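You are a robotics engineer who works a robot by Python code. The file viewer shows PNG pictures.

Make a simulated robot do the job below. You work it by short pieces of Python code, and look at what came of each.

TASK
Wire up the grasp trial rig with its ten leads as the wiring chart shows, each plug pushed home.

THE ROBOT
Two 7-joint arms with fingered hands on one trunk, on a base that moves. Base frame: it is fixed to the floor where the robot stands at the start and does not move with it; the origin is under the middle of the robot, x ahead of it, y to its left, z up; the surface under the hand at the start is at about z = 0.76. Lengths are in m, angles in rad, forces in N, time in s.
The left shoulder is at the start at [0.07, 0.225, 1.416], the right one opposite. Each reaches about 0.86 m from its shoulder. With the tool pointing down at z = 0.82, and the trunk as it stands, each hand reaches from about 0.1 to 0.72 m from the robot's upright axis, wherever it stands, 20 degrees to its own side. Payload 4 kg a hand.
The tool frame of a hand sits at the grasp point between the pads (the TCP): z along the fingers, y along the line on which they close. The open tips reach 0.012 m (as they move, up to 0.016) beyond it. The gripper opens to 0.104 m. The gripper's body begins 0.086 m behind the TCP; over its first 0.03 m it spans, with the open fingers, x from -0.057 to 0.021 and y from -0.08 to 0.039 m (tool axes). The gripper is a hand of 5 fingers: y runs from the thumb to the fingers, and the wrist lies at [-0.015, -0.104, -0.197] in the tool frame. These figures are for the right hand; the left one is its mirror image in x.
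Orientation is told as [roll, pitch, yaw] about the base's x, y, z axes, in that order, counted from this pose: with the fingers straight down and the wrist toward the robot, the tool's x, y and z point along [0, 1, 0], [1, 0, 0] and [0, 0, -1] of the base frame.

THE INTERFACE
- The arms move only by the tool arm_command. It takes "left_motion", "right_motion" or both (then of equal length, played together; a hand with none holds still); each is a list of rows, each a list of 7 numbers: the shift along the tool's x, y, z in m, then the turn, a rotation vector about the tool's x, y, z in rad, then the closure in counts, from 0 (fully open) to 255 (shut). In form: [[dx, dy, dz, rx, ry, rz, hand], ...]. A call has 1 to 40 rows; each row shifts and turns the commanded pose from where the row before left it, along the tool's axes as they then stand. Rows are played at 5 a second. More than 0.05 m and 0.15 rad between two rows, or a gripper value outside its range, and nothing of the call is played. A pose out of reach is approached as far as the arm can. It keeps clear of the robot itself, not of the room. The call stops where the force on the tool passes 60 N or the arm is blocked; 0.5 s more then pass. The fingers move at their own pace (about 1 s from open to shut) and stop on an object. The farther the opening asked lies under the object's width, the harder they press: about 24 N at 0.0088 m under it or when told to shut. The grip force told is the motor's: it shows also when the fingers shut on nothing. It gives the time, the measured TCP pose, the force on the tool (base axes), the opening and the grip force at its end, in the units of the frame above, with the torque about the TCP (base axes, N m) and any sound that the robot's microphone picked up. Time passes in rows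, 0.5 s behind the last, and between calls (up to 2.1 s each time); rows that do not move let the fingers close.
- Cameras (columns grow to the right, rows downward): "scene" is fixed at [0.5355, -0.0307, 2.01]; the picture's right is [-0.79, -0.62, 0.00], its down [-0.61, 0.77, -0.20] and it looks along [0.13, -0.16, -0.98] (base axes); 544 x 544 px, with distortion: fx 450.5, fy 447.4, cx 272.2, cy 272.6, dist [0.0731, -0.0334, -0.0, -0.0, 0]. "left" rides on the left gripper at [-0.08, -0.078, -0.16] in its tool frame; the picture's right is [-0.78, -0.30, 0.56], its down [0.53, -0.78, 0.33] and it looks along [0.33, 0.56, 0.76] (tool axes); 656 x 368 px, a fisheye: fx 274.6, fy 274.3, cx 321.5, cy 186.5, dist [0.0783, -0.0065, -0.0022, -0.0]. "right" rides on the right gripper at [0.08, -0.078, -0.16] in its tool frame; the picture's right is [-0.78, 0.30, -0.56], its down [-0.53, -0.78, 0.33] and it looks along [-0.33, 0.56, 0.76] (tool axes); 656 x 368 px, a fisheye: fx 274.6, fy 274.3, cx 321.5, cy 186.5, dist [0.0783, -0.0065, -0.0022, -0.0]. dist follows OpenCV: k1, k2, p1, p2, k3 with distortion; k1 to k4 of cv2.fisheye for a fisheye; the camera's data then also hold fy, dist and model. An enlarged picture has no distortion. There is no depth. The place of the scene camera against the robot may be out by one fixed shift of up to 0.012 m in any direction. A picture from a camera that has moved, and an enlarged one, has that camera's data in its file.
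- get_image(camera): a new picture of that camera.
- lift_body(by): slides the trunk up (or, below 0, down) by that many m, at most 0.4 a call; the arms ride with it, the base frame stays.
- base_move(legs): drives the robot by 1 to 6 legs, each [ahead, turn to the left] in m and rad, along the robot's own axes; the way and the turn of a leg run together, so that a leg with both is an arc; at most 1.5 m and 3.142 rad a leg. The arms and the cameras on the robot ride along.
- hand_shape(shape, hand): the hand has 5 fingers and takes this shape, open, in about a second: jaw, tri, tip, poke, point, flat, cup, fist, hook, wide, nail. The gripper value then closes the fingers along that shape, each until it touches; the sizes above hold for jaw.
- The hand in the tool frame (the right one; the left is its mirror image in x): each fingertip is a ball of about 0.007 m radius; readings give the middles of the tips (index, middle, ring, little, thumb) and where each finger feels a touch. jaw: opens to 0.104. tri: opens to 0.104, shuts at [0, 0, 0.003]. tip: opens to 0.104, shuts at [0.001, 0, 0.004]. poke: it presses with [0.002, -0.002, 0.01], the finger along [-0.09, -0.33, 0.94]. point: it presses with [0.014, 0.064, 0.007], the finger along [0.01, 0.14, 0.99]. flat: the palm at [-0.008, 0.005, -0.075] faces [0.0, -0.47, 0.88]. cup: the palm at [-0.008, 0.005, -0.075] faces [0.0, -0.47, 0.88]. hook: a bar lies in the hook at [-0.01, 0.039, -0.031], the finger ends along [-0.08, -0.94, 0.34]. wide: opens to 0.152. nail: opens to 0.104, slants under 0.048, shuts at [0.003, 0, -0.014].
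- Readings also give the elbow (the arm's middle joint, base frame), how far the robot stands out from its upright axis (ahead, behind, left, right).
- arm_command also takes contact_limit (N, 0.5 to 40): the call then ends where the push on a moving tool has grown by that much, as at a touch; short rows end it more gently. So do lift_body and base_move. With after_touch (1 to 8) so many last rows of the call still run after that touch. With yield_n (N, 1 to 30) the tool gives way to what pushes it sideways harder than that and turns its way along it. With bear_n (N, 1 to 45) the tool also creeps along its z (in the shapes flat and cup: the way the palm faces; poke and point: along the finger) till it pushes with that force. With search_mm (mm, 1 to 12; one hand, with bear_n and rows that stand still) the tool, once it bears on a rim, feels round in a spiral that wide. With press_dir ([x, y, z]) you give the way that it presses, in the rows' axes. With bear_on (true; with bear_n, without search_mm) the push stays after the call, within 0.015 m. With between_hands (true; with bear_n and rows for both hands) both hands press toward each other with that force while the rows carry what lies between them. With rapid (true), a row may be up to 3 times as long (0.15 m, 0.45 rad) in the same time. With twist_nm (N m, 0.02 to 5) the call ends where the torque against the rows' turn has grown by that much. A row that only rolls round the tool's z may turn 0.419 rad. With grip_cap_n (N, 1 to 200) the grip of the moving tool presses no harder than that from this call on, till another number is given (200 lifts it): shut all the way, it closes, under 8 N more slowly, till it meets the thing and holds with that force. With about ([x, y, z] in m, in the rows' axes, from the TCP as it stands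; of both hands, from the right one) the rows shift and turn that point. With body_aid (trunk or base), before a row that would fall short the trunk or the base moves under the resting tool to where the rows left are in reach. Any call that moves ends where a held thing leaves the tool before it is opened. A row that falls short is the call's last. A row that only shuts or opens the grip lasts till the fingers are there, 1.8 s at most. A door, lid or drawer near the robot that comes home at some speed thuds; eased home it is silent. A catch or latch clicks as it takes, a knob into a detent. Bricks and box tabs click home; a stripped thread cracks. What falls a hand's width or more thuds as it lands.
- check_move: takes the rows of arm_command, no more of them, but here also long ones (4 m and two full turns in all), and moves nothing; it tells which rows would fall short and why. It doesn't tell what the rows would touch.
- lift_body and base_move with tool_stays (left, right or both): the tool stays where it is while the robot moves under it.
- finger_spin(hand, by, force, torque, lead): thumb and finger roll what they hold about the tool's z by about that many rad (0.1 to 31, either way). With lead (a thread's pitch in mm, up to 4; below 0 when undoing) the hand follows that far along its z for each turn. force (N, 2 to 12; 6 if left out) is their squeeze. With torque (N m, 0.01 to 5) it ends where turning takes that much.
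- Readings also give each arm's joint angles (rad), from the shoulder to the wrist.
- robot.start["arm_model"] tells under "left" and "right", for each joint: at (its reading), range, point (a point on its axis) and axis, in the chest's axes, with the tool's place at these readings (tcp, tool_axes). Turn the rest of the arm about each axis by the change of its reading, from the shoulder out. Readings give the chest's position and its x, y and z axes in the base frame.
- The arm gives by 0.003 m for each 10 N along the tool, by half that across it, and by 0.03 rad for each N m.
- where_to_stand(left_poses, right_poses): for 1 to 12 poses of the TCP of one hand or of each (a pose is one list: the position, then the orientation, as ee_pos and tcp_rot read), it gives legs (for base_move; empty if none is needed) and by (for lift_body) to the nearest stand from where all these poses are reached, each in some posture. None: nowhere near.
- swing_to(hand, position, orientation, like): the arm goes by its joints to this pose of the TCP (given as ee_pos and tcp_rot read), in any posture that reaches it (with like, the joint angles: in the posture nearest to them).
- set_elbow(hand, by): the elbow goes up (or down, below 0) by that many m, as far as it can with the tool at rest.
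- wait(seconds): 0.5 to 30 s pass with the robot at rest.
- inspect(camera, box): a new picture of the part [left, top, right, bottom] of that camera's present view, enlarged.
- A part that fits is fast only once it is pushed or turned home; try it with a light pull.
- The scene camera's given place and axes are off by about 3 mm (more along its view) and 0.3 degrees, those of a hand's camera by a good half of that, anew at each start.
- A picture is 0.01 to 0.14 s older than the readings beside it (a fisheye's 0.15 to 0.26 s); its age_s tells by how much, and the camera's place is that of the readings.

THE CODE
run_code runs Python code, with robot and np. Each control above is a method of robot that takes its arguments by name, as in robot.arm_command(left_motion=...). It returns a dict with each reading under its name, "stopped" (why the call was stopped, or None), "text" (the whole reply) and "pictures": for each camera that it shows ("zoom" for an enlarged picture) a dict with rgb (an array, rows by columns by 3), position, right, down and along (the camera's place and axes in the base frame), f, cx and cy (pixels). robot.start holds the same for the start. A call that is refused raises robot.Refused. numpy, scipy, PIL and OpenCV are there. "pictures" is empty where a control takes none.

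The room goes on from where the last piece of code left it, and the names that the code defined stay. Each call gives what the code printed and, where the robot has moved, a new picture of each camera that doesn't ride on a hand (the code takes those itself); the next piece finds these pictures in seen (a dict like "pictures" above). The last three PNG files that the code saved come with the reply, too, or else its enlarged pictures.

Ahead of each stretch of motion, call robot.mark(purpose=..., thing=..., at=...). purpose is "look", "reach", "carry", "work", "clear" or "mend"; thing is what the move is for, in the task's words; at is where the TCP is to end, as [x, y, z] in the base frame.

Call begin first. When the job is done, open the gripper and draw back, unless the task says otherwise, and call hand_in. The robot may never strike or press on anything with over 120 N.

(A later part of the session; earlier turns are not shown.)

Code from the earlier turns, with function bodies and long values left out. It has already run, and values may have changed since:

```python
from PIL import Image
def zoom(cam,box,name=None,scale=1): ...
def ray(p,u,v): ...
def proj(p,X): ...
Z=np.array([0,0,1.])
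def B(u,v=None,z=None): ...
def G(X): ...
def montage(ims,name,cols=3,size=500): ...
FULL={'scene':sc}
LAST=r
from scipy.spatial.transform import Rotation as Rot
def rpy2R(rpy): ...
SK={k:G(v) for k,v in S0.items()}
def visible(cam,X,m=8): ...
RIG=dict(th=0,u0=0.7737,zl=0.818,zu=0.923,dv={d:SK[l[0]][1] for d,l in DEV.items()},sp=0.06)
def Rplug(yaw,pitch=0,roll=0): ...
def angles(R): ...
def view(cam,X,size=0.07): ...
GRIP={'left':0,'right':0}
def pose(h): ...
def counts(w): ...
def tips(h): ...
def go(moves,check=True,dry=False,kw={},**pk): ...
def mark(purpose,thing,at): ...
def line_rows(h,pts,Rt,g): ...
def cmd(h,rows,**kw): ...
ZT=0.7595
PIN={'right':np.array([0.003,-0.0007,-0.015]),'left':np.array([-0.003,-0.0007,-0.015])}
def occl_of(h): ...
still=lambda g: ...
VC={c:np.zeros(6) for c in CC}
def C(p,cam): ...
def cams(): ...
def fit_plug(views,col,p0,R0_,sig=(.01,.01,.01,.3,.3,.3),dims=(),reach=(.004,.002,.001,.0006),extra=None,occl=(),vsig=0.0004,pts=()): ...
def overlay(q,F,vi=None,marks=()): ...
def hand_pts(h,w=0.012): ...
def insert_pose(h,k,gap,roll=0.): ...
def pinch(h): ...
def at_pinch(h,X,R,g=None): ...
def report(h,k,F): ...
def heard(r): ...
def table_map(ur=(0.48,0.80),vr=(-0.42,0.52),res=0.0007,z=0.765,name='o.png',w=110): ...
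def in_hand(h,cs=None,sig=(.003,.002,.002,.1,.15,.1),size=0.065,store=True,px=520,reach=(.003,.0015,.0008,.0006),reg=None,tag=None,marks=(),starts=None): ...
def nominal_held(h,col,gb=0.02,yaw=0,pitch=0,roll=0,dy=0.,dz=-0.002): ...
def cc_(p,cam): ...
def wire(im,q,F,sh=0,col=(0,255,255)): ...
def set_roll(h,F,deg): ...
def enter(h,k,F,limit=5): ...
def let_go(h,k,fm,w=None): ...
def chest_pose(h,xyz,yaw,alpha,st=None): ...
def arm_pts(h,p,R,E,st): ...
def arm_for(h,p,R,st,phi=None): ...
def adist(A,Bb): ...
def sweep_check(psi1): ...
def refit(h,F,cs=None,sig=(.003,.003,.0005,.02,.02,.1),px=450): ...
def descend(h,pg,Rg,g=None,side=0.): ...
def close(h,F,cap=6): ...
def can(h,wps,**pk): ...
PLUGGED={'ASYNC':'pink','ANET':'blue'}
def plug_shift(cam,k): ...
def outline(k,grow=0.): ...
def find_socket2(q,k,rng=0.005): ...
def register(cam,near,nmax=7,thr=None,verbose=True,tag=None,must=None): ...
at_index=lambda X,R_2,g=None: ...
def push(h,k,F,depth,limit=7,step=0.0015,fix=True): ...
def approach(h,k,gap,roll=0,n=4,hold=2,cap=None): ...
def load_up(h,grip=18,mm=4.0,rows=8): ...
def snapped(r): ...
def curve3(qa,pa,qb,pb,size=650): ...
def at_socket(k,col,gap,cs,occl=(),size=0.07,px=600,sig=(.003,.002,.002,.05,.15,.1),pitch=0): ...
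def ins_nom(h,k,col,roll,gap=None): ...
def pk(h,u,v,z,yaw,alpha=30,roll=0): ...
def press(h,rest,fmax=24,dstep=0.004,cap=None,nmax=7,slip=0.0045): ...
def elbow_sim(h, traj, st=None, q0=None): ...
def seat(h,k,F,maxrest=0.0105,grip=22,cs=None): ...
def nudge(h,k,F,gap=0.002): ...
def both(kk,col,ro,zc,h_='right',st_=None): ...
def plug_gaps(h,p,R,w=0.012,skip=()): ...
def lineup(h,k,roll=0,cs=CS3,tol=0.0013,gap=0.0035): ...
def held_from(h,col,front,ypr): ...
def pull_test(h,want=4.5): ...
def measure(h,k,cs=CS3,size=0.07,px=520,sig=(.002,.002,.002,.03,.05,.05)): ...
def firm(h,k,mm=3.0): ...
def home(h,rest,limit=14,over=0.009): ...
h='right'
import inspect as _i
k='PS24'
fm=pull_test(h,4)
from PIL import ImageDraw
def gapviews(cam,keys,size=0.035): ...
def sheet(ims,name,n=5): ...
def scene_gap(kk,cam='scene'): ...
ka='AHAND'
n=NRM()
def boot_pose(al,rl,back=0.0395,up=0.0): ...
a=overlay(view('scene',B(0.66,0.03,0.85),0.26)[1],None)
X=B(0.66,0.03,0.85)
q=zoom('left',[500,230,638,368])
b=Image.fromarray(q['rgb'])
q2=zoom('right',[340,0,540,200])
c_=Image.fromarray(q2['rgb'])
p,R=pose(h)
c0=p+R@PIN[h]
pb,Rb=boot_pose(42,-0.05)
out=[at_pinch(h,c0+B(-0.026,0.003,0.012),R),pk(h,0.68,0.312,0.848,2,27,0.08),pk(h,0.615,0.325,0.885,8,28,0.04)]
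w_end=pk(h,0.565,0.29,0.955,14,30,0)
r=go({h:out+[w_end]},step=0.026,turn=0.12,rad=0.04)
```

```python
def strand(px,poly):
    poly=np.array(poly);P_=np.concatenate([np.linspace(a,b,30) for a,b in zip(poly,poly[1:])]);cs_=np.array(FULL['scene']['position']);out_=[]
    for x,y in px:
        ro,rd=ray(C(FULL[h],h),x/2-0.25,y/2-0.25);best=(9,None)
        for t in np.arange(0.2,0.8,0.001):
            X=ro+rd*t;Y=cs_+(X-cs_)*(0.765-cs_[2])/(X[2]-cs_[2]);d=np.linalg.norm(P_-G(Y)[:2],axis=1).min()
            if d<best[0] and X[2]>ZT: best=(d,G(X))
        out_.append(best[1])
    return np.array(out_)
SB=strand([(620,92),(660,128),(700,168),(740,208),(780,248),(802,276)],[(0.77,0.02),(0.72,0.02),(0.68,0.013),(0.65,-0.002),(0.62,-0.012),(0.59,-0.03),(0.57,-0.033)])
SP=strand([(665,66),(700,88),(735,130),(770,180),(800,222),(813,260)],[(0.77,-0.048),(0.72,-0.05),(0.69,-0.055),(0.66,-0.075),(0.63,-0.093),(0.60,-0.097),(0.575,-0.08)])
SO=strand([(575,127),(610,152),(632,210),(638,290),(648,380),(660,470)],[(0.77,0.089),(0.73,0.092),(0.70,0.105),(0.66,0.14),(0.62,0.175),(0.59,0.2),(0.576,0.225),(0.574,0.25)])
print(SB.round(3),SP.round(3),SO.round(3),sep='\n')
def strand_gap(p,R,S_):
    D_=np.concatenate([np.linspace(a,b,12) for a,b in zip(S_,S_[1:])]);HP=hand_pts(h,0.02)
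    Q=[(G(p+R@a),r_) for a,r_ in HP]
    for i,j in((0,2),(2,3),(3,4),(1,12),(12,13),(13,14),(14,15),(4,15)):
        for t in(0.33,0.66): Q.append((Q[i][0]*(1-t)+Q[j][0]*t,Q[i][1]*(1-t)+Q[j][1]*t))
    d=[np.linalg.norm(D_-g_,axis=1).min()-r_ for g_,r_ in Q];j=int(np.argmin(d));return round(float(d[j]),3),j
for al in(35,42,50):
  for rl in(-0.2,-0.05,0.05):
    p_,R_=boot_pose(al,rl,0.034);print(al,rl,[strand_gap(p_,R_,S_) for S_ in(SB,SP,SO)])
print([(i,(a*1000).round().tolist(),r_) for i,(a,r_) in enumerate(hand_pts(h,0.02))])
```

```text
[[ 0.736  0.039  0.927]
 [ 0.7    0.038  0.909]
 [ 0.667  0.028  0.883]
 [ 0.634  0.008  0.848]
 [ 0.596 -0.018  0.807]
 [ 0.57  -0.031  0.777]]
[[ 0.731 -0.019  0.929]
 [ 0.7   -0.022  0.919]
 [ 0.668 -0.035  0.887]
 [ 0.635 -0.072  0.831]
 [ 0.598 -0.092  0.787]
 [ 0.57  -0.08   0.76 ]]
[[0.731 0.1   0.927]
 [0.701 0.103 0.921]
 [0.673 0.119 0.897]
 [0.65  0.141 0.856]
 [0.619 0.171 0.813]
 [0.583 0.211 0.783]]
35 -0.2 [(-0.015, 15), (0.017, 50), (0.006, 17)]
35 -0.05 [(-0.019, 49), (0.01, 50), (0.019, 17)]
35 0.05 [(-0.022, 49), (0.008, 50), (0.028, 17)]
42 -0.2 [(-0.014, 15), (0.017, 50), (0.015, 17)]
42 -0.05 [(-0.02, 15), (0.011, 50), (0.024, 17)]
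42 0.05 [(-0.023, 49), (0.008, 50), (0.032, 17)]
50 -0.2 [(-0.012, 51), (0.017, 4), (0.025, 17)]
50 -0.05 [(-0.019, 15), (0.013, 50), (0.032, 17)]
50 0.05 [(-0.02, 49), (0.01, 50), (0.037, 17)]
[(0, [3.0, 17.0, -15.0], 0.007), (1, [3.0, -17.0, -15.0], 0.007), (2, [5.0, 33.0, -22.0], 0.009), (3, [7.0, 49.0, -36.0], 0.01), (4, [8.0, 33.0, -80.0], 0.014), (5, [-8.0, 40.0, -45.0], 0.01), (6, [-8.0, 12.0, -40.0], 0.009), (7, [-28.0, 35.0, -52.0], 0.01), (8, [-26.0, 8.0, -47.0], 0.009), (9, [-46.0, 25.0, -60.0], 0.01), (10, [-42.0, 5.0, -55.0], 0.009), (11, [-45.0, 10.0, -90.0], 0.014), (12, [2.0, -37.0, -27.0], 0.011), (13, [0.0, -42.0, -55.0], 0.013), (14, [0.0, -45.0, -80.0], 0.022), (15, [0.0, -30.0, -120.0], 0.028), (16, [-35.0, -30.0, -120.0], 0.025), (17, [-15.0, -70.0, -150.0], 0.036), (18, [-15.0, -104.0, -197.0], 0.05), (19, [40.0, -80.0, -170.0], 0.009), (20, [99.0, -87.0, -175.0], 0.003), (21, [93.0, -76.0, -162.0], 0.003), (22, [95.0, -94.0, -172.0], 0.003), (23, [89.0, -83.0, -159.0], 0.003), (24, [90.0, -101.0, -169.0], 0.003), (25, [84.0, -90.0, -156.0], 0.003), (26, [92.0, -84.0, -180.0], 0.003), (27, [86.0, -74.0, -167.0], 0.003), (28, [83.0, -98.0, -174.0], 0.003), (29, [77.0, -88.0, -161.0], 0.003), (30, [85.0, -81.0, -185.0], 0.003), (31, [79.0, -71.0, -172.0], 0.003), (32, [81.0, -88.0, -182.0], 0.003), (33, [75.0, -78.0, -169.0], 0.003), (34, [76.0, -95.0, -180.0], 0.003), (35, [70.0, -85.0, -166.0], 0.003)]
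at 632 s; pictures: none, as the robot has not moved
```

```python
pb,Rb=boot_pose(42,-0.08)
wps=[pk(h,0.56,0.17,0.945,10,34,0),pk(h,0.585,0.08,0.90,3,40,-0.03),pk(h,0.635,0.058,0.858,0,42,-0.06),pk(h,0.69,0.033,0.848,0,42,-0.08),(pb+B(-0.014,0.007,0.024),Rb),(pb+B(-0.002,0.0,0.016),Rb)]
rows,traj=go({h:wps},step=0.022,turn=0.12,rad=0.04,hold=2,dry=True)
bad=False
for t in traj[h]:
    so=strand_gap(t[0],t[1],SO);pgp=plug_gaps(h,t[0],t[1],0.02);print(G(t[0]+t[1]@PIN[h]).round(3),strand_gap(t[0],t[1],SB),so,pgp)
    bad|=so[0]<-0.005 or any(v[0]<0.004 for v in pgp.values())
if not bad:
    mark('reach','green plug in ARM CONTROLLER: HAND, to press it fully home',pb)
    r=go({h:wps},step=0.022,turn=0.12,rad=0.04,hold=2);print(r['stopped'],G(r[h+'_force']).round(1),r.get(h+'_touch'),heard(r))
    cams();montage([overlay(view(h,B(SK[ka])-n*0.03,0.09)[1],None),overlay(view('scene',B(0.68,0.02,0.86),0.25)[1],None)],'m.png',2,650)
```

```text
rows 23 | every row is in reach
right fingertips at the last pose, as now bent (base frame): [[0.671, -0.296, 0.834], [0.651, -0.263, 0.85], [0.635, -0.254, 0.844], [0.624, -0.249, 0.842], [0.683, -0.263, 0.832]] | {}
[0.564 0.283 0.955] (0.234, 3) (0.16, 3) {}
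[0.564 0.269 0.954] (0.222, 3) (0.151, 3) {}
[0.563 0.248 0.952] (0.206, 3) (0.14, 39) {}
[0.562 0.227 0.95 ] (0.19, 3) (0.13, 2) {}
[0.561 0.205 0.948] (0.175, 3) (0.121, 2) {}
[0.562 0.184 0.945] (0.16, 3) (0.114, 2) {}
[0.564 0.164 0.939] (0.145, 3) (0.108, 37) {}
[0.567 0.144 0.932] (0.13, 39) (0.1, 0) {}
[0.572 0.126 0.923] (0.114, 38) (0.094, 0) {}
[0.578 0.107 0.914] (0.098, 2) (0.086, 1) {}
[0.585 0.091 0.903] (0.08, 2) (0.077, 1) {}
[0.597 0.078 0.891] (0.061, 2) (0.068, 43) {}
[0.611 0.069 0.878] (0.041, 2) (0.054, 12) {}
[0.627 0.061 0.867] (0.02, 2) (0.042, 12) {}
[0.645 0.053 0.858] (-0.0, 2) (0.038, 12) {}
[0.664 0.045 0.853] (0.003, 2) (0.035, 46) {}
[0.683 0.035 0.849] (-0.0, 6) (0.029, 14) {}
[0.7   0.024 0.846] (-0.001, 9) (0.029, 14) {}
[0.716 0.01  0.843] (0.003, 48) (0.038, 14) {}
[0.727 0.002 0.838] (-0.009, 48) (0.033, 17) {'AHAND': (0.0161, 0)}
[ 0.733 -0.001  0.835] (-0.013, 49) (0.03, 17) {'ASYNC': (0.0191, 12), 'AHAND': (0.0092, 1)}
rows 23 | every row is in reach
right fingertips at the last pose, as now bent (base frame): [[0.671, -0.296, 0.834], [0.651, -0.263, 0.85], [0.635, -0.254, 0.844], [0.624, -0.249, 0.842], [0.683, -0.263, 0.832]] | {}
None [-0.7  0.7  0.5] None []
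at 637 s; pictures: scene, m.png
```

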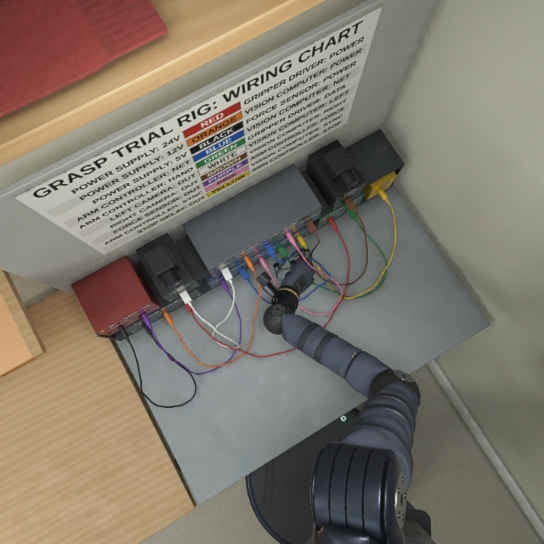

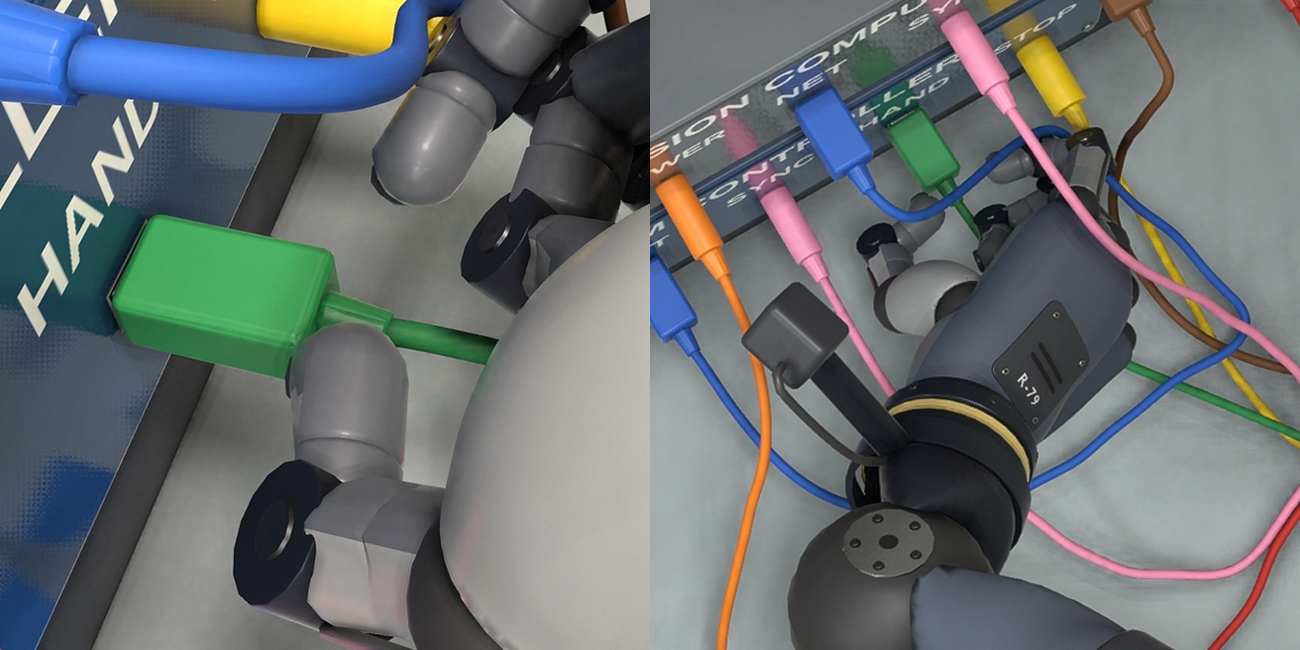

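```python
cams();VC[h]=np.zeros(6)
p0=B(SK[ka])-n*0.0011;R0=Rplug(RIG['th']);vs=[view(h,p0-n*0.015,0.07)]
Fg=fit_plug(vs,'green',p0,R0,sig=(.003,.003,.003,.02,.02,.02),occl=occl_of(h),reach=(.003,.0015,.0008,.0006))
print(G(Fg['p']),Fg['n'],Fg['rms'],np.degrees(angles(Fg['R'])-[RIG['th'],0,0]))
T=tips(h)[[0,4]];print([(np.array([(t-Fg['p'])@n,(t-Fg['p'])@np.cross(Z,n),(t-Fg['p'])[2]])*1000).round(1) for t in T])
imA=overlay(view(h,B(SK[ka])-n*0.003,0.03)[1],None)
montage([overlay(vs[0][1],Fg,0),imA],'m.png',2,650)
```

```text
[0.7738 0.0002 0.8174] [103] 0.23031102123381272 [ 0.746  -0.6376  0.2155]
[array([-13. , -12.3,   4.4]), array([-36.2,  -2. , -20. ])]
at 637 s; pictures: m.png
```

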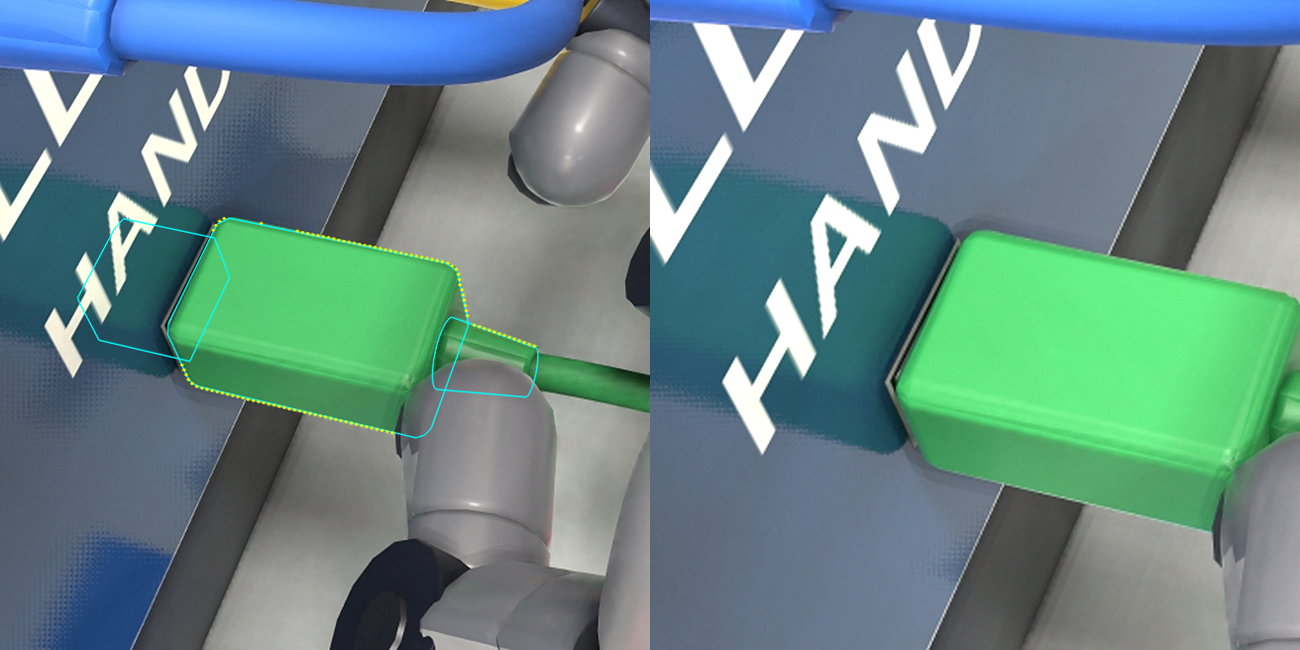

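```python
print(LAST[h+'_fingertips']); p,R=pose(h); print(G(p),G(p+R@PIN[h]),[G(t) for t in tips(h)]); print(n,Fg['p'],tips(h))
print(LAST['text'])
```

```text
[[0.0028, 0.0173, -0.0131], [-0.0075, -0.0045, -0.0474], [-0.0252, -0.0069, -0.0552], [-0.036, -0.0093, -0.0622], [0.0037, -0.0179, -0.0149]]
[ 0.7409 -0.0034  0.8207] [ 0.7498 -0.0069  0.8087] [array([ 0.761 , -0.0122,  0.8219]), array([0.7717, 0.0025, 0.7841]), array([0.78  , 0.0197, 0.7798]), array([0.7859, 0.0303, 0.775 ]), array([ 0.7376, -0.0022,  0.7974])]
[ 0.9296 -0.3685  0.    ] [ 0.7167 -0.2917  0.8174] [[ 0.7001 -0.2984  0.8219]
 [ 0.7157 -0.2888  0.7841]
 [ 0.7298 -0.276   0.7798]
 [ 0.7393 -0.2684  0.775 ]
 [ 0.6823 -0.2803  0.7974]]
time_s: 636.5
left_ee_pos: [0.3151, 0.5548, 1.0263]
left_tcp_rot: [-0.871, -0.001, 0.851]
left_force: [0.5, -0.2, 0.3]
left_mean force: [-0.55, 0.41, 0.12]
left_torque: [0.02, -0.01, -0.04]
left_grip_width: 0.0208
left_grip_force: 0.1
left_shape: nail
left_fingertips: [[-0.0018, 0.0184, -0.0132], [0.0087, -0.0035, -0.0469], [0.024, -0.0069, -0.055], [0.0356, -0.0075, -0.0617], [-0.0021, -0.019, -0.0153]]
left_joint angles: [-0.682, 0.305, 0.4, 2.274, 1.197, -0.883, 0.236]
left_elbow: [-0.1053, 0.3768, 1.1268]
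right_ee_pos: [0.6849, -0.2827, 0.8207]
right_tcp_rot: [0.738, -0.08, -1.949]
right_force: [-0.4, 0.9, 0.5]
right_mean force: [-0.07, 0.87, 0.71]
right_torque: [-0.05, 0.0, -0.04]
right_grip_width: 0.0198
right_grip_force: 0.0
right_shape: nail
right_fingertips: [[0.0028, 0.0173, -0.0131], [-0.0075, -0.0045, -0.0474], [-0.0252, -0.0069, -0.0552], [-0.036, -0.0093, -0.0622], [0.0037, -0.0179, -0.0149]]
right_joint angles: [-0.456, 0.298, 0.456, 1.403, -0.614, -1.147, 2.751]
right_elbow: [0.3168, -0.1342, 1.0917]
right joints allow a turn about the tool's z of: [3.142, -4.189]
trunk travel left (down, up): [-0.877, 0.063]
robot x, y, heading: [0.1732, 0.1703, 0.604]
stands out: [0.391, 0.27, 0.431, 0.683]
chest position: [0.1739, 0.1688, 1.3826]
chest axes: [[0.8228, 0.5684, -0.0001], [-0.5684, 0.8228, -0.0002], [0.0, 0.0002, 1.0]]
stops so far: 1
at 637 s; pictures: none, as the robot has not moved
```

```python
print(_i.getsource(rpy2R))
import types,dis
def gl(fn):
    s=set()
    def rec(co):
        for ins in dis.get_instructions(co):
            if ins.opname=='LOAD_GLOBAL': s.add(ins.argval)
        for c__ in co.co_consts:
            if isinstance(c__,types.CodeType): rec(c__)
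    rec(fn.__code__);return s
mine={'a','b','c_','q','q2','X','x','y','w','n','p0','vs','SB','SP','SO','W','T','H0','R1','R0','out','inn','mid','keys','ims','im','g','g_','uv','u0','u1','c','off','perp','yaw','bad','so','sheet','strand','k','h','p','R','F','r','t','pts','cs2','ka'}
for nm,fn in list(globals().items()):
    if isinstance(fn,types.FunctionType) and fn.__globals__ is globals():
        c2=gl(fn)&mine
        if c2: print(nm,c2)
```

```text
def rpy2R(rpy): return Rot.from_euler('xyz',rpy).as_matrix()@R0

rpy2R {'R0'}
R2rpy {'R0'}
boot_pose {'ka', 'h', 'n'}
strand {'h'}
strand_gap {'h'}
at 637 s; pictures: none, as the robot has not moved
```

```python
R0=np.array([[0,1,0],[1,0,0],[0,0,-1.]]).T
p,R=pose(h);print(G(p+R@PIN[h]),'camera check mm',((p+R@np.array([0.08,-0.078,-0.16])-np.array(FULL[h]['position']))*1000).round(1),np.degrees(Rot.from_matrix(Rb.T@R).magnitude()))
Fg=fit_plug(vs,'green',p0,Rplug(RIG['th']),sig=(.003,.003,.003,.02,.02,.02),occl=occl_of(h),reach=(.003,.0015,.0008,.0006))
print(G(Fg['p']),Fg['n'],Fg['rms'])
T=tips(h)[[0,4]];print([(np.array([(t-Fg['p'])@n,(t-Fg['p'])@np.cross(Z,n),(t-Fg['p'])[2]])*1000).round(1) for t in T])
```

```text
[ 0.7331 -0.0018  0.8337] camera check mm [-0.6  1.7  1. ] 0.2841349163375533
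[ 0.774  -0.      0.8171] [113] 0.2525199285290451
[array([-39.8, -19.4,  16.5]), array([-40.3,  15.8,  15.6])]
at 637 s; pictures: none, as the robot has not moved
```

```python
p,R=pose(h);L_=np.cross(Z,n);tgt=p+n*0.0018+L_*0.0016-Z*0.0148
r=cmd(h,line_rows(h,[p+(tgt-p)*f_ for f_ in(0.25,0.55,0.85,1)],Rb,GRIP[h])+[still(255)],grip_cap_n=20)
print(r['stopped'],G(r[h+'_force']).round(1),r.get(h+'_touch'),r[h+'_grip_force'],heard(r))
T=tips(h)[[0,4]];print([(np.array([(t-Fg['p'])@n,(t-Fg['p'])@np.cross(Z,n),(t-Fg['p'])[2]])*1000).round(1) for t in T])
cams();montage([overlay(view(h,B(SK[ka])-n*0.025,0.075)[1],None),overlay(view('scene',B(SK[ka])-n*0.035,0.12)[1],None)],'m.png',2,650)
```

```text
None [-1.8 -1.3  1.6] [[0.0068, 0.0005, -0.0083], None, None, None, [0.0057, -0.0071, -0.0109]] 19.6 []
[array([-40.1,  -8.3,   2.5]), array([-41.9,   8.1,   1.8])]
at 639 s; pictures: scene, m.png
```

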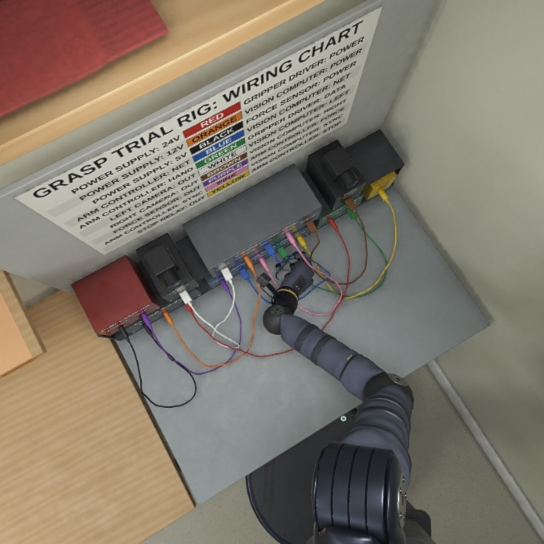

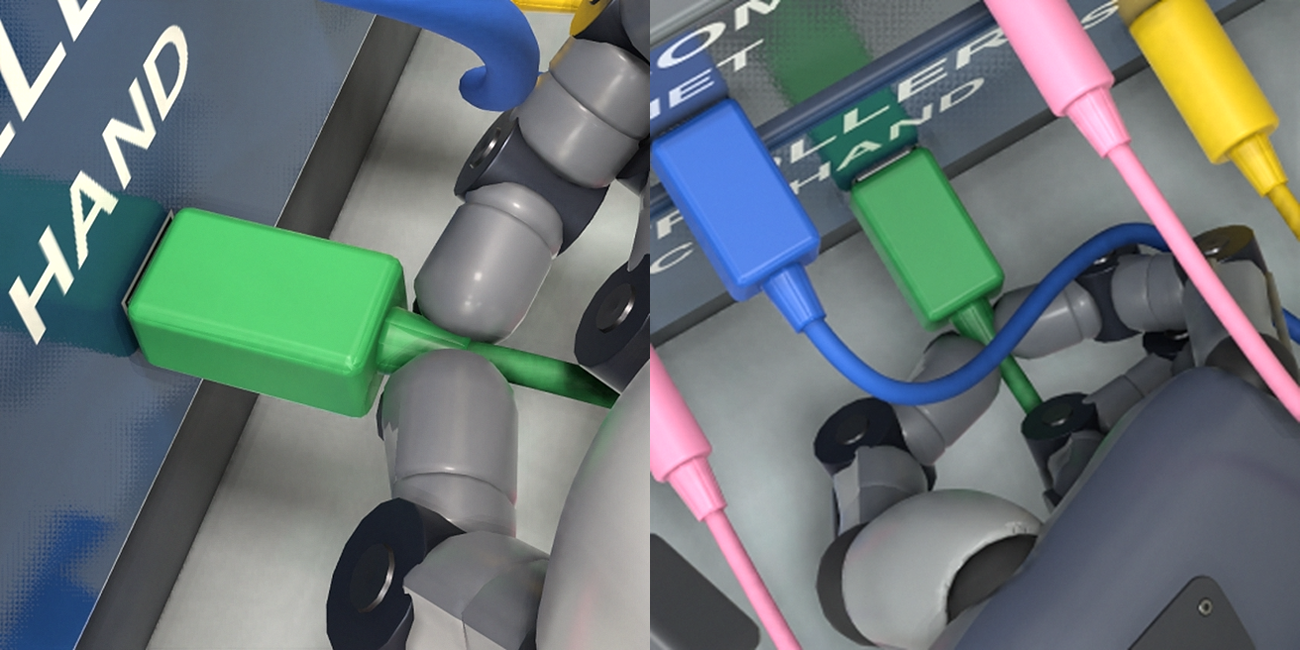

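```python
mark('work','green plug in ARM CONTROLLER: HAND, press fully home',pose(h)[0]+n*0.006)
nominal_held(h,'green',0.04,0,0,0)
imA=overlay(view(h,B(SK[ka])-n*0.015,0.05)[1],None);imA2=overlay(view('scene',B(SK[ka])-n*0.015,0.06)[1],None)
r=home(h,0.005,limit=17,over=0.011)
cams();imB=overlay(view(h,B(SK[ka])-n*0.015,0.05)[1],None);imB2=overlay(view('scene',B(SK[ka])-n*0.015,0.06)[1],None)
montage([imA,imB,imA2,imB2],'m.png',2,600);print(scene_gap(ka)[0],r.get(h+'_touch'))
```

```text
home: moved 2.2 of 5.0 F [-3.8 -0.7  1.4] gf 19.3 [] stopped True
(np.float64(0.31), np.float64(-0.4), [119], 0.4) [[0.0074, 0.0019, -0.0087], None, None, None, [0.0055, -0.0074, -0.0112]]
at 642 s; pictures: scene, m.png
```

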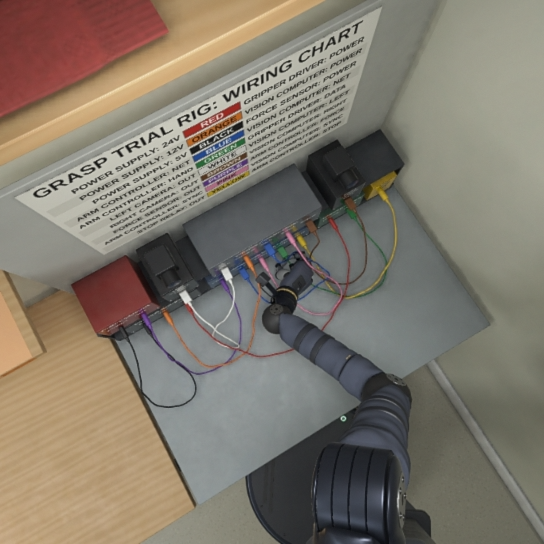

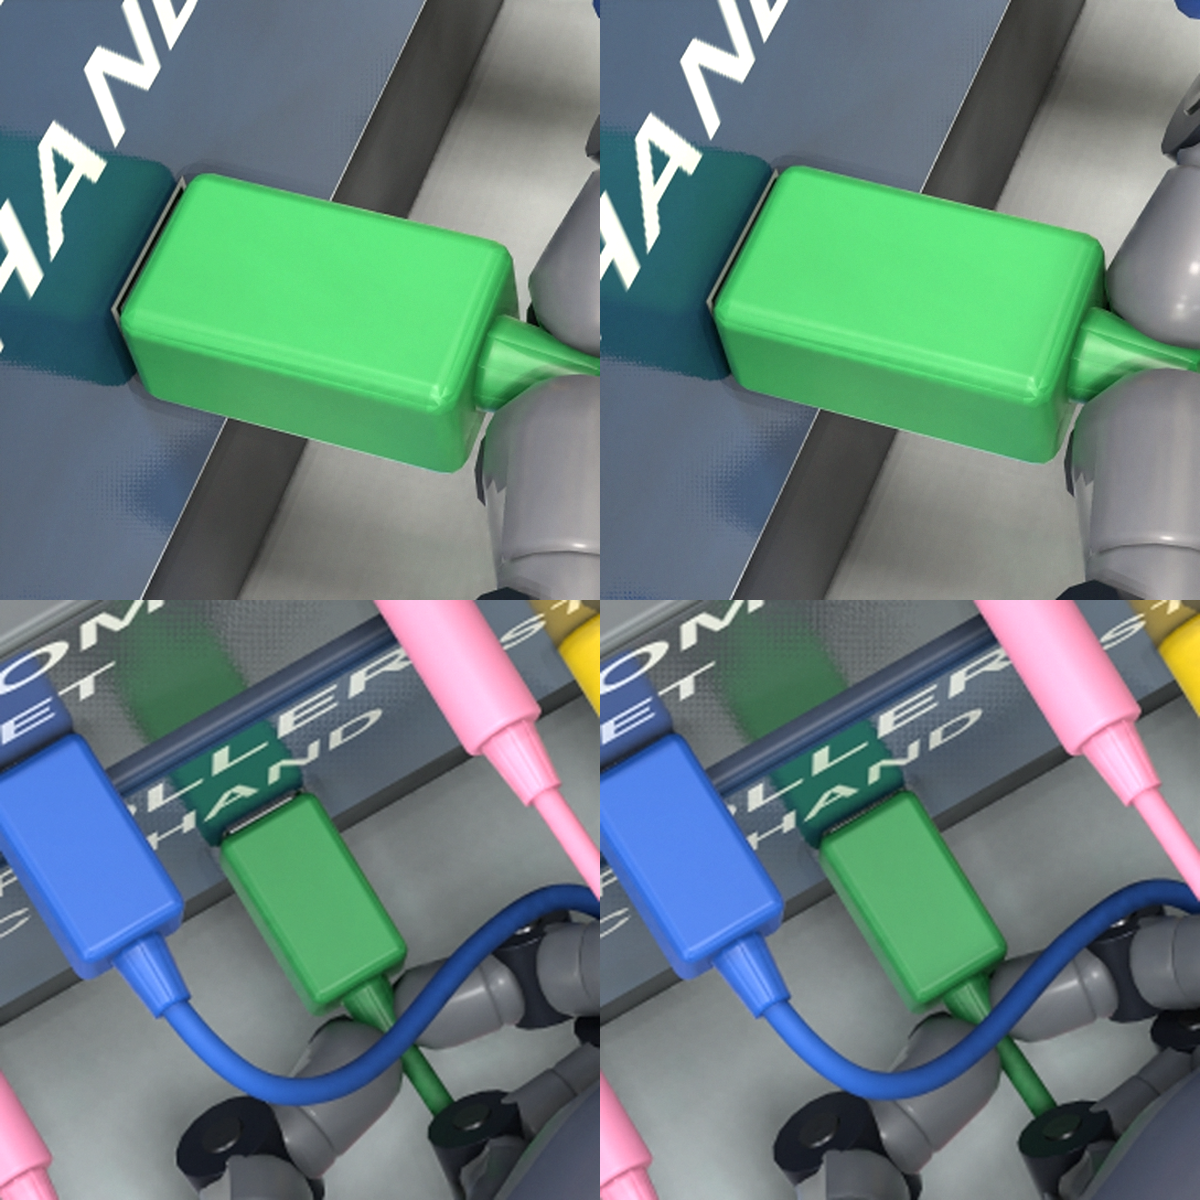

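```python
press(h,0.002,fmax=23,dstep=0.007,nmax=3,slip=0.005)
cams();imC=overlay(view(h,B(SK[ka])-n*0.015,0.05)[1],None);imC2=overlay(view('scene',B(SK[ka])-n*0.015,0.06)[1],None)
montage([imB,imC,imB2,imC2],'m.png',2,600);print(scene_gap(ka)[0],LAST.get(h+'_touch'))
```

```text
in 0.4 F [-16.5   0.5   1. ] gf 20.1 []
 in 0.6 F [-23.6   1.6   0.4] gf 20.1 []
(np.float64(-0.23), np.float64(0.2), [126], 0.3) [[0.0069, -0.0001, -0.0078], None, None, None, [0.006, -0.0067, -0.0114]]
at 644 s; pictures: scene, m.png
```

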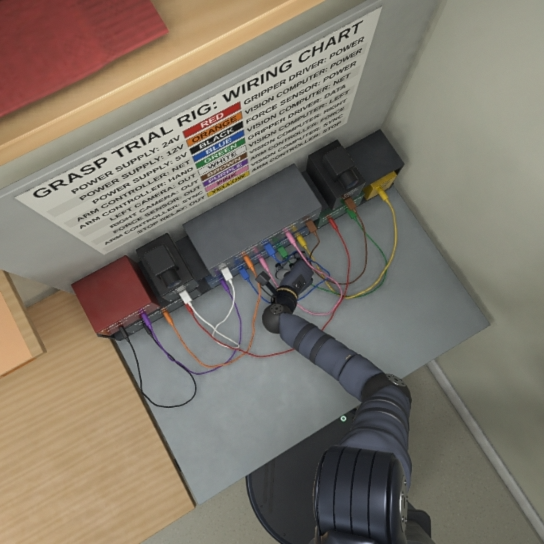

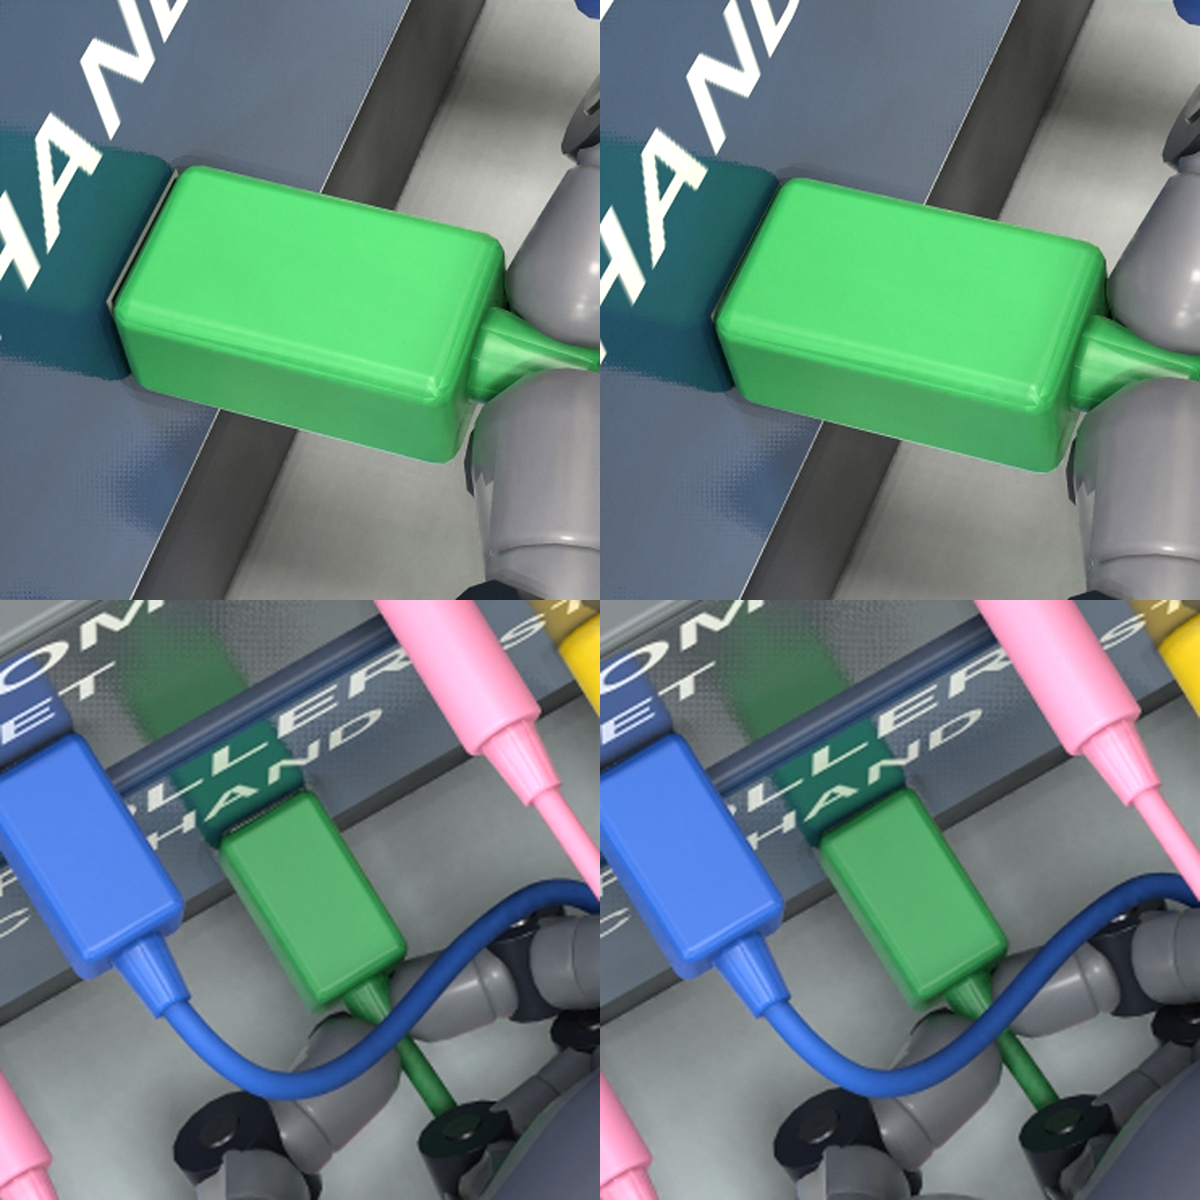

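```python
cams()
ks=['VNET','VSYNC','ASTOP','VRIGHT','GPOW','RCAM','GDATA','SOUT']
A=gapviews(h,ks,0.035);print(len(A))
if A: sheet(A,'m.png',4)
ims=[]
for kk in['VLEFT','LCAM','VRIGHT','RCAM','VPOW','FOUT','FPOW','AFORCE','VNET','GDATA','AHAND','ANET']:
    X=B(SK[kk])-n*0.002;uv=proj(C(FULL['scene'],'scene'),X);w_=24;q=zoom('scene',[int(uv[0]-w_/2),int(uv[1]-w_/2),int(uv[0]-w_/2)+w_,int(uv[1]-w_/2)+w_]);u0=proj(C(q,'scene'),X);x_,y_=int(u0[0]),int(u0[1])
    im=Image.fromarray(q['rgb']).crop((x_-45,y_-45,x_+45,y_+45)).resize((400,400),Image.BICUBIC);ImageDraw.Draw(im).text((6,6),kk,fill=(0,255,255));ims.append(im)
sheet(ims,'o.png',4)
```

```text
7
at 644 s; pictures: m.png, o.png
```

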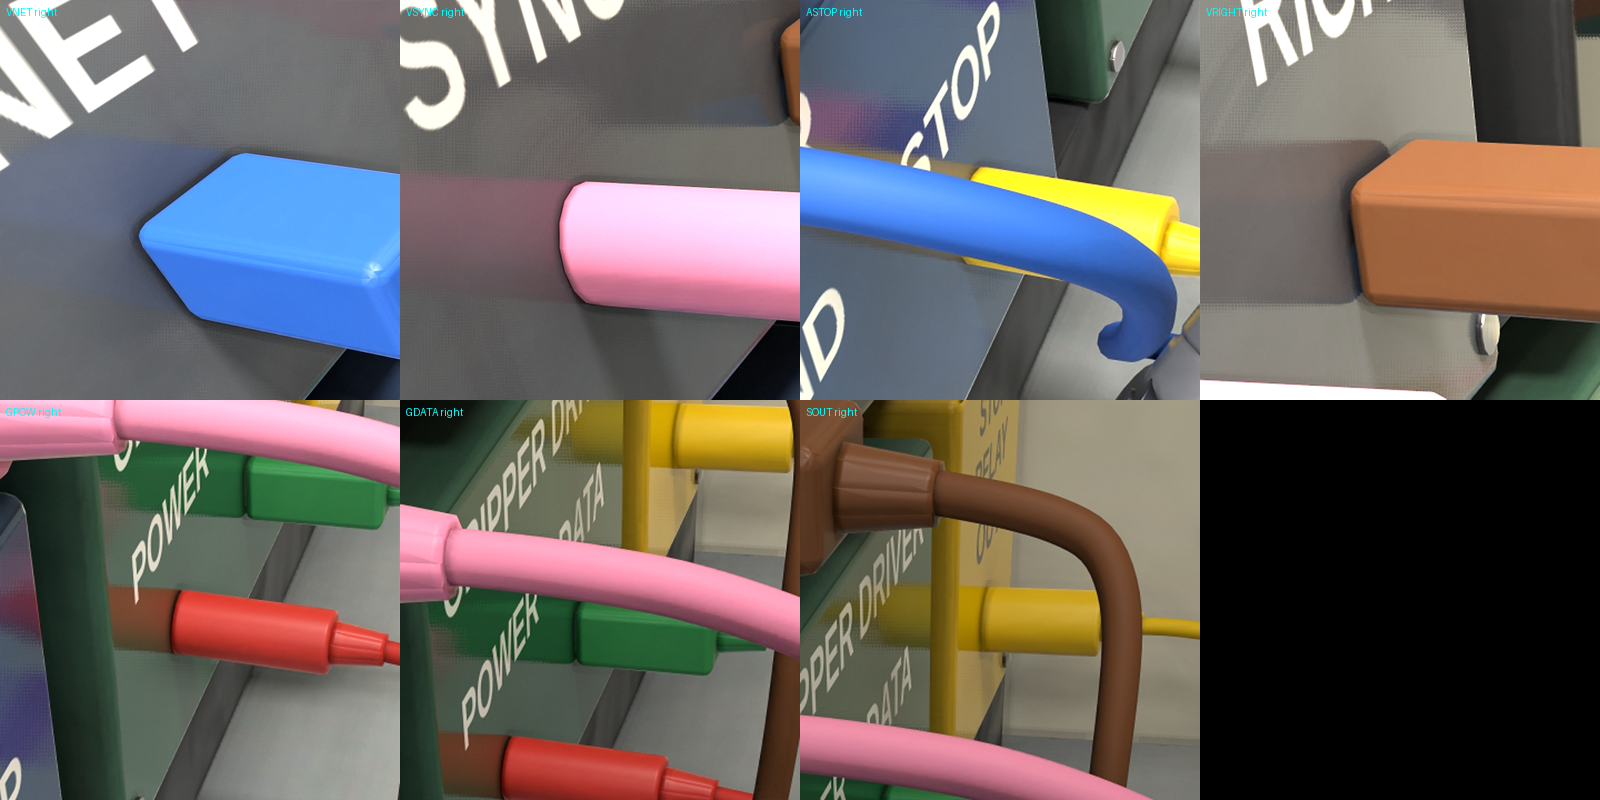

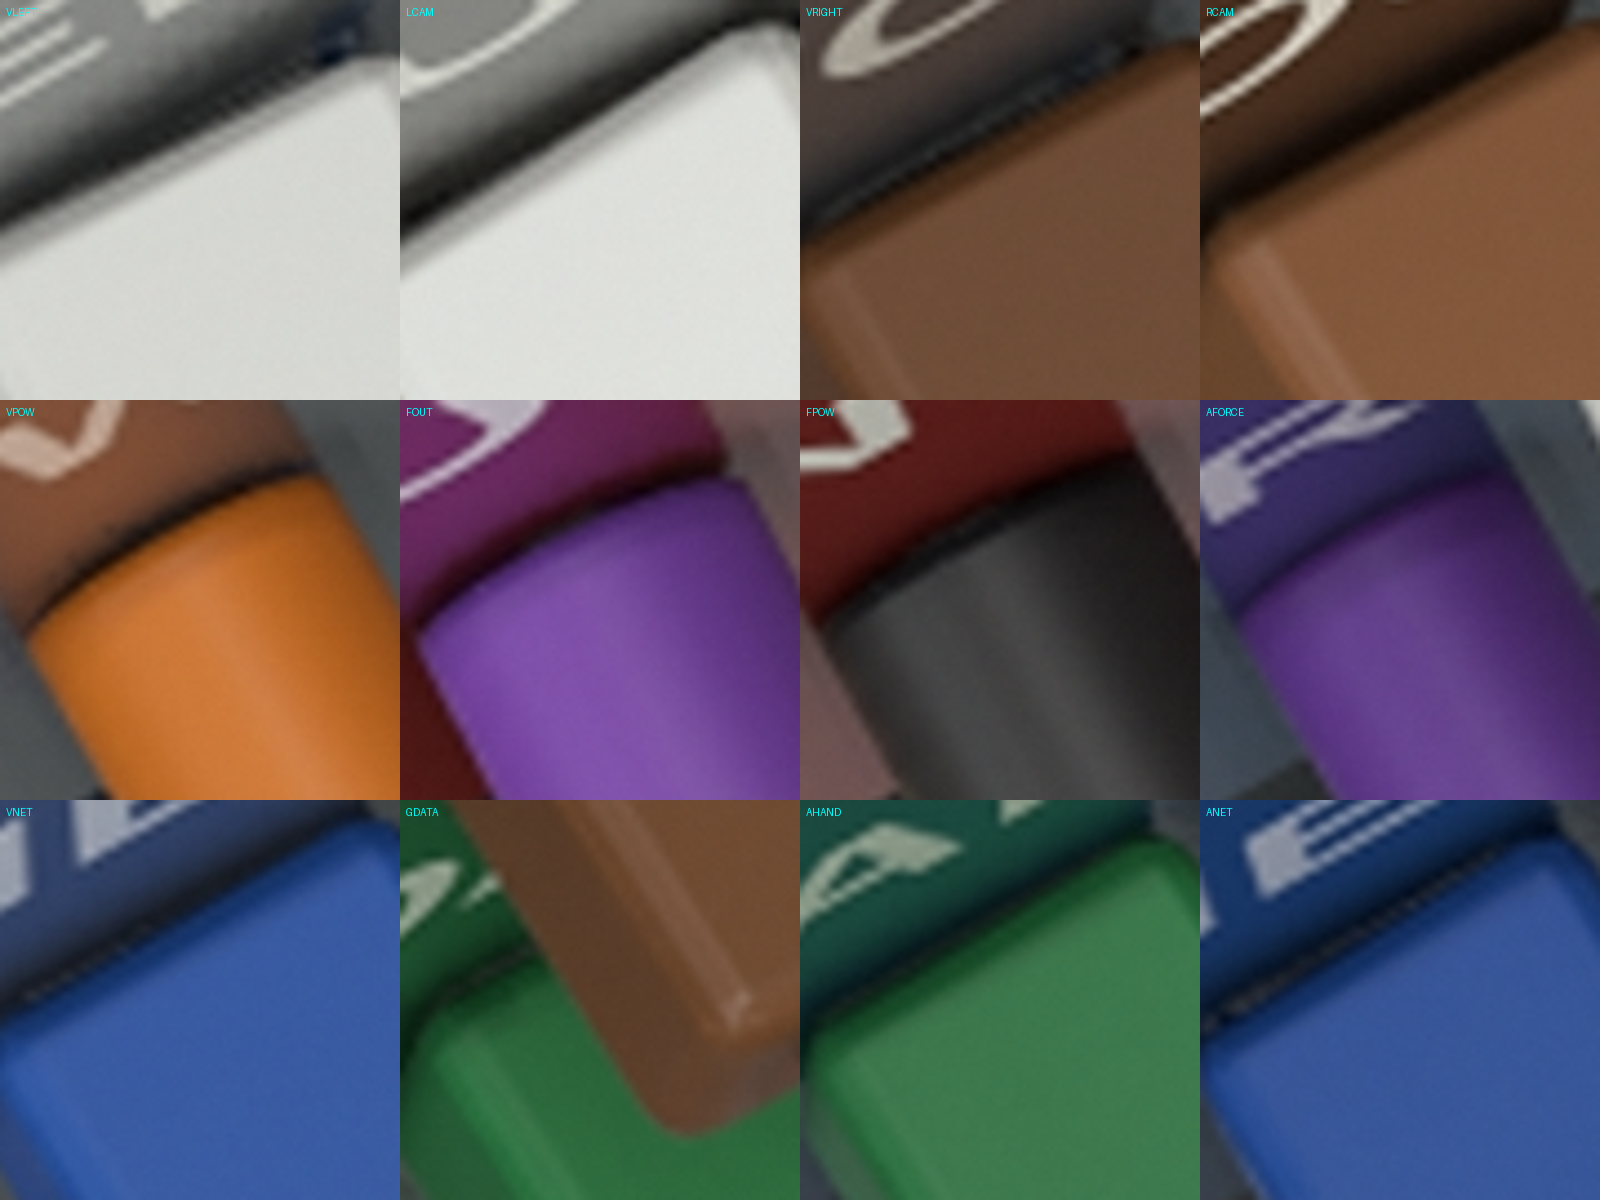

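```python
p,R=pose(h);mark('clear','green plug in ARM CONTROLLER: HAND',B(0.5,0.18,1.0))
r=cmd(h,line_rows(h,[p-n*0.012*f_ for f_ in(0.4,0.8,1,1)],R,255));print(G(r[h+'_force']).round(1),(pose(h)[0]-p)@n)
if -np.array(r[h+'_force'])@n<7:
    r=cmd(h,[still(counts(0.02))],grip_cap_n=8);print(G(r[h+'_force']).round(1),r[h+'_grip_width'],r.get(h+'_touch'),heard(r))
p,R=pose(h);c0=p+R@PIN[h];print(G(c0))
wps=[at_pinch(h,c0+B(-0.008,0.001,0.016),R),pk(h,0.712,0.012,0.844,0,42,-0.08),pk(h,0.685,0.038,0.848,0,42,-0.08),pk(h,0.63,0.062,0.86,0,42,-0.06),pk(h,0.575,0.085,0.905,4,40,-0.03),pk(h,0.50,0.17,1.0,25,32,0)]
rows,traj=go({h:wps},step=0.024,turn=0.12,rad=0.04,dry=True)
print(min(strand_gap(t[0],t[1],SO) for t in traj[h]),[plug_gaps(h,t[0],t[1],0.02) for t in traj[h][:4]])
cams();montage([overlay(view(h,B(SK[ka])-n*0.025,0.075)[1],None),overlay(view('scene',B(SK[ka])-n*0.06,0.2)[1],None)],'m.png',2,650)
```

```text
[-3.8 -1.1  1.6] -0.0007211385786255399
[0.1 1.6 2. ] 0.0253 None []
[ 0.7344 -0.0018  0.8204]
rows 17 | every row is in reach
right fingertips at the last pose, as now bent (base frame): [[0.53, -0.052, 0.998], [0.502, -0.03, 1.022], [0.484, -0.028, 1.019], [0.471, -0.027, 1.02], [0.528, -0.014, 1.0]] | {}
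(0.027, 14) [{'ASYNC': (0.0162, 12), 'ASTOP': (0.0195, 22), 'AHAND': (0.0069, 1)}, {'AHAND': (0.0184, 0)}, {}, {}]
at 647 s; pictures: scene, m.png
```

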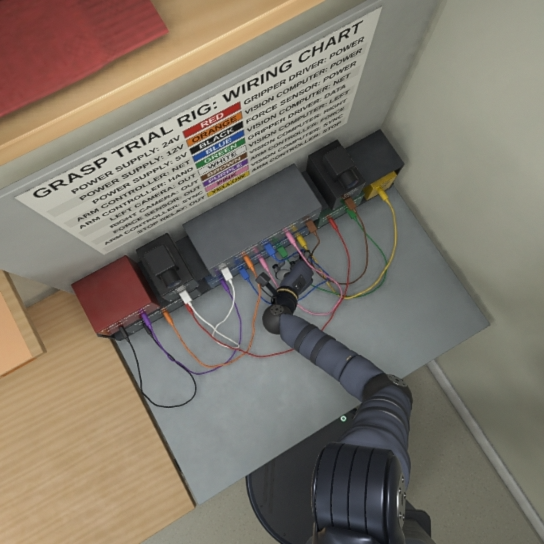

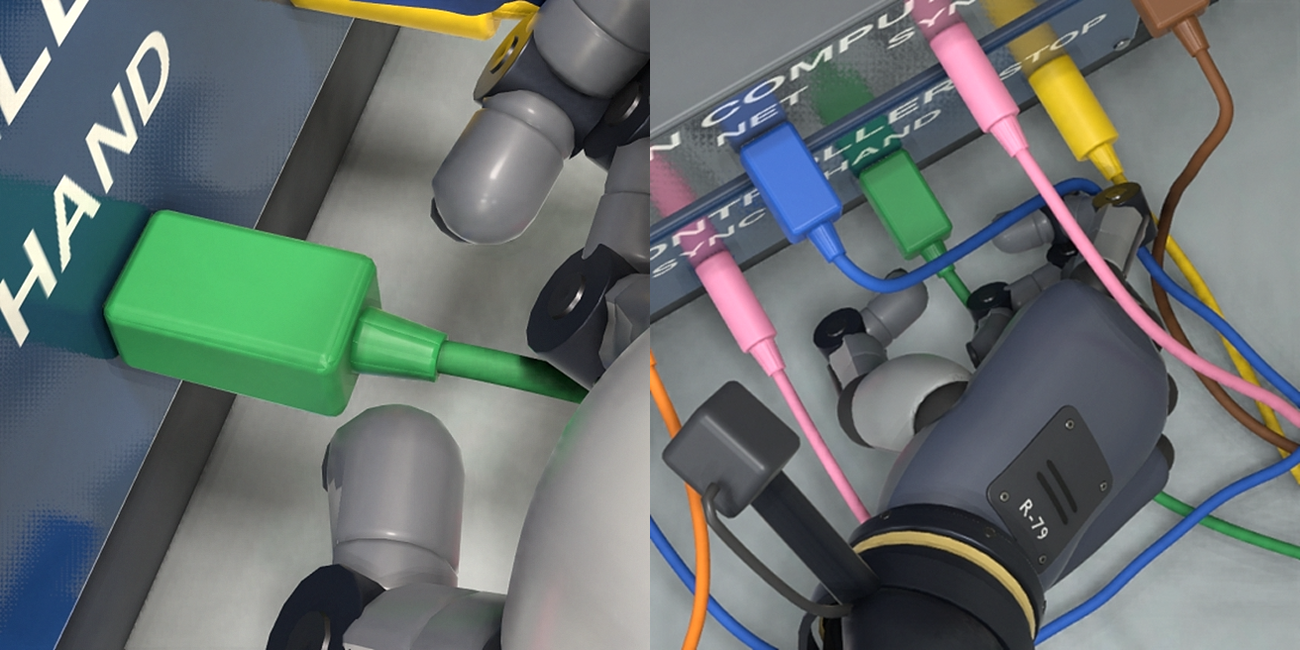

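```python
r=go({h:wps[:4]},step=0.024,turn=0.12,rad=0.04,kw=dict(contact_limit=5));print(r['stopped'],G(r[h+'_force']).round(1),r.get(h+'_touch'),heard(r))
if not r['stopped'] and np.linalg.norm(r[h+'_force'])<2.0 and not r.get(h+'_touch'):
    w2=[wps[4],(wps[5][0],wps[5][1],counts(0.05))]
    r=go({h:w2},step=0.035,turn=0.125,rad=0.04,kw=dict(grip_cap_n=200));print(r['stopped'],G(r[h+'_force']).round(1),r.get(h+'_touch'),heard(r),G(pose(h)[0]))
cams();table_map((0.45,0.80),(-0.40,0.52))
Image.fromarray(FULL[h]['rgb']).resize((1312,736)).save('m.png')
```

```text
rows 8 | every row is in reach
right fingertips at the last pose, as now bent (base frame): [[0.601, -0.2, 0.859], [0.582, -0.165, 0.876], [0.568, -0.156, 0.87], [0.556, -0.15, 0.869], [0.616, -0.164, 0.858]] | {}
None [-0.2  0.1  0.3] None []
rows 9 | every row is in reach
right fingertips at the last pose, as now bent (base frame): [[0.528, -0.049, 0.997], [0.499, -0.029, 1.02], [0.481, -0.027, 1.018], [0.468, -0.027, 1.018], [0.526, -0.014, 1.0]] | {}
None [ 0.6  0.  -0.7] None [] [0.502  0.1709 0.9857]
at 655 s; pictures: scene, o.png, m.png
```

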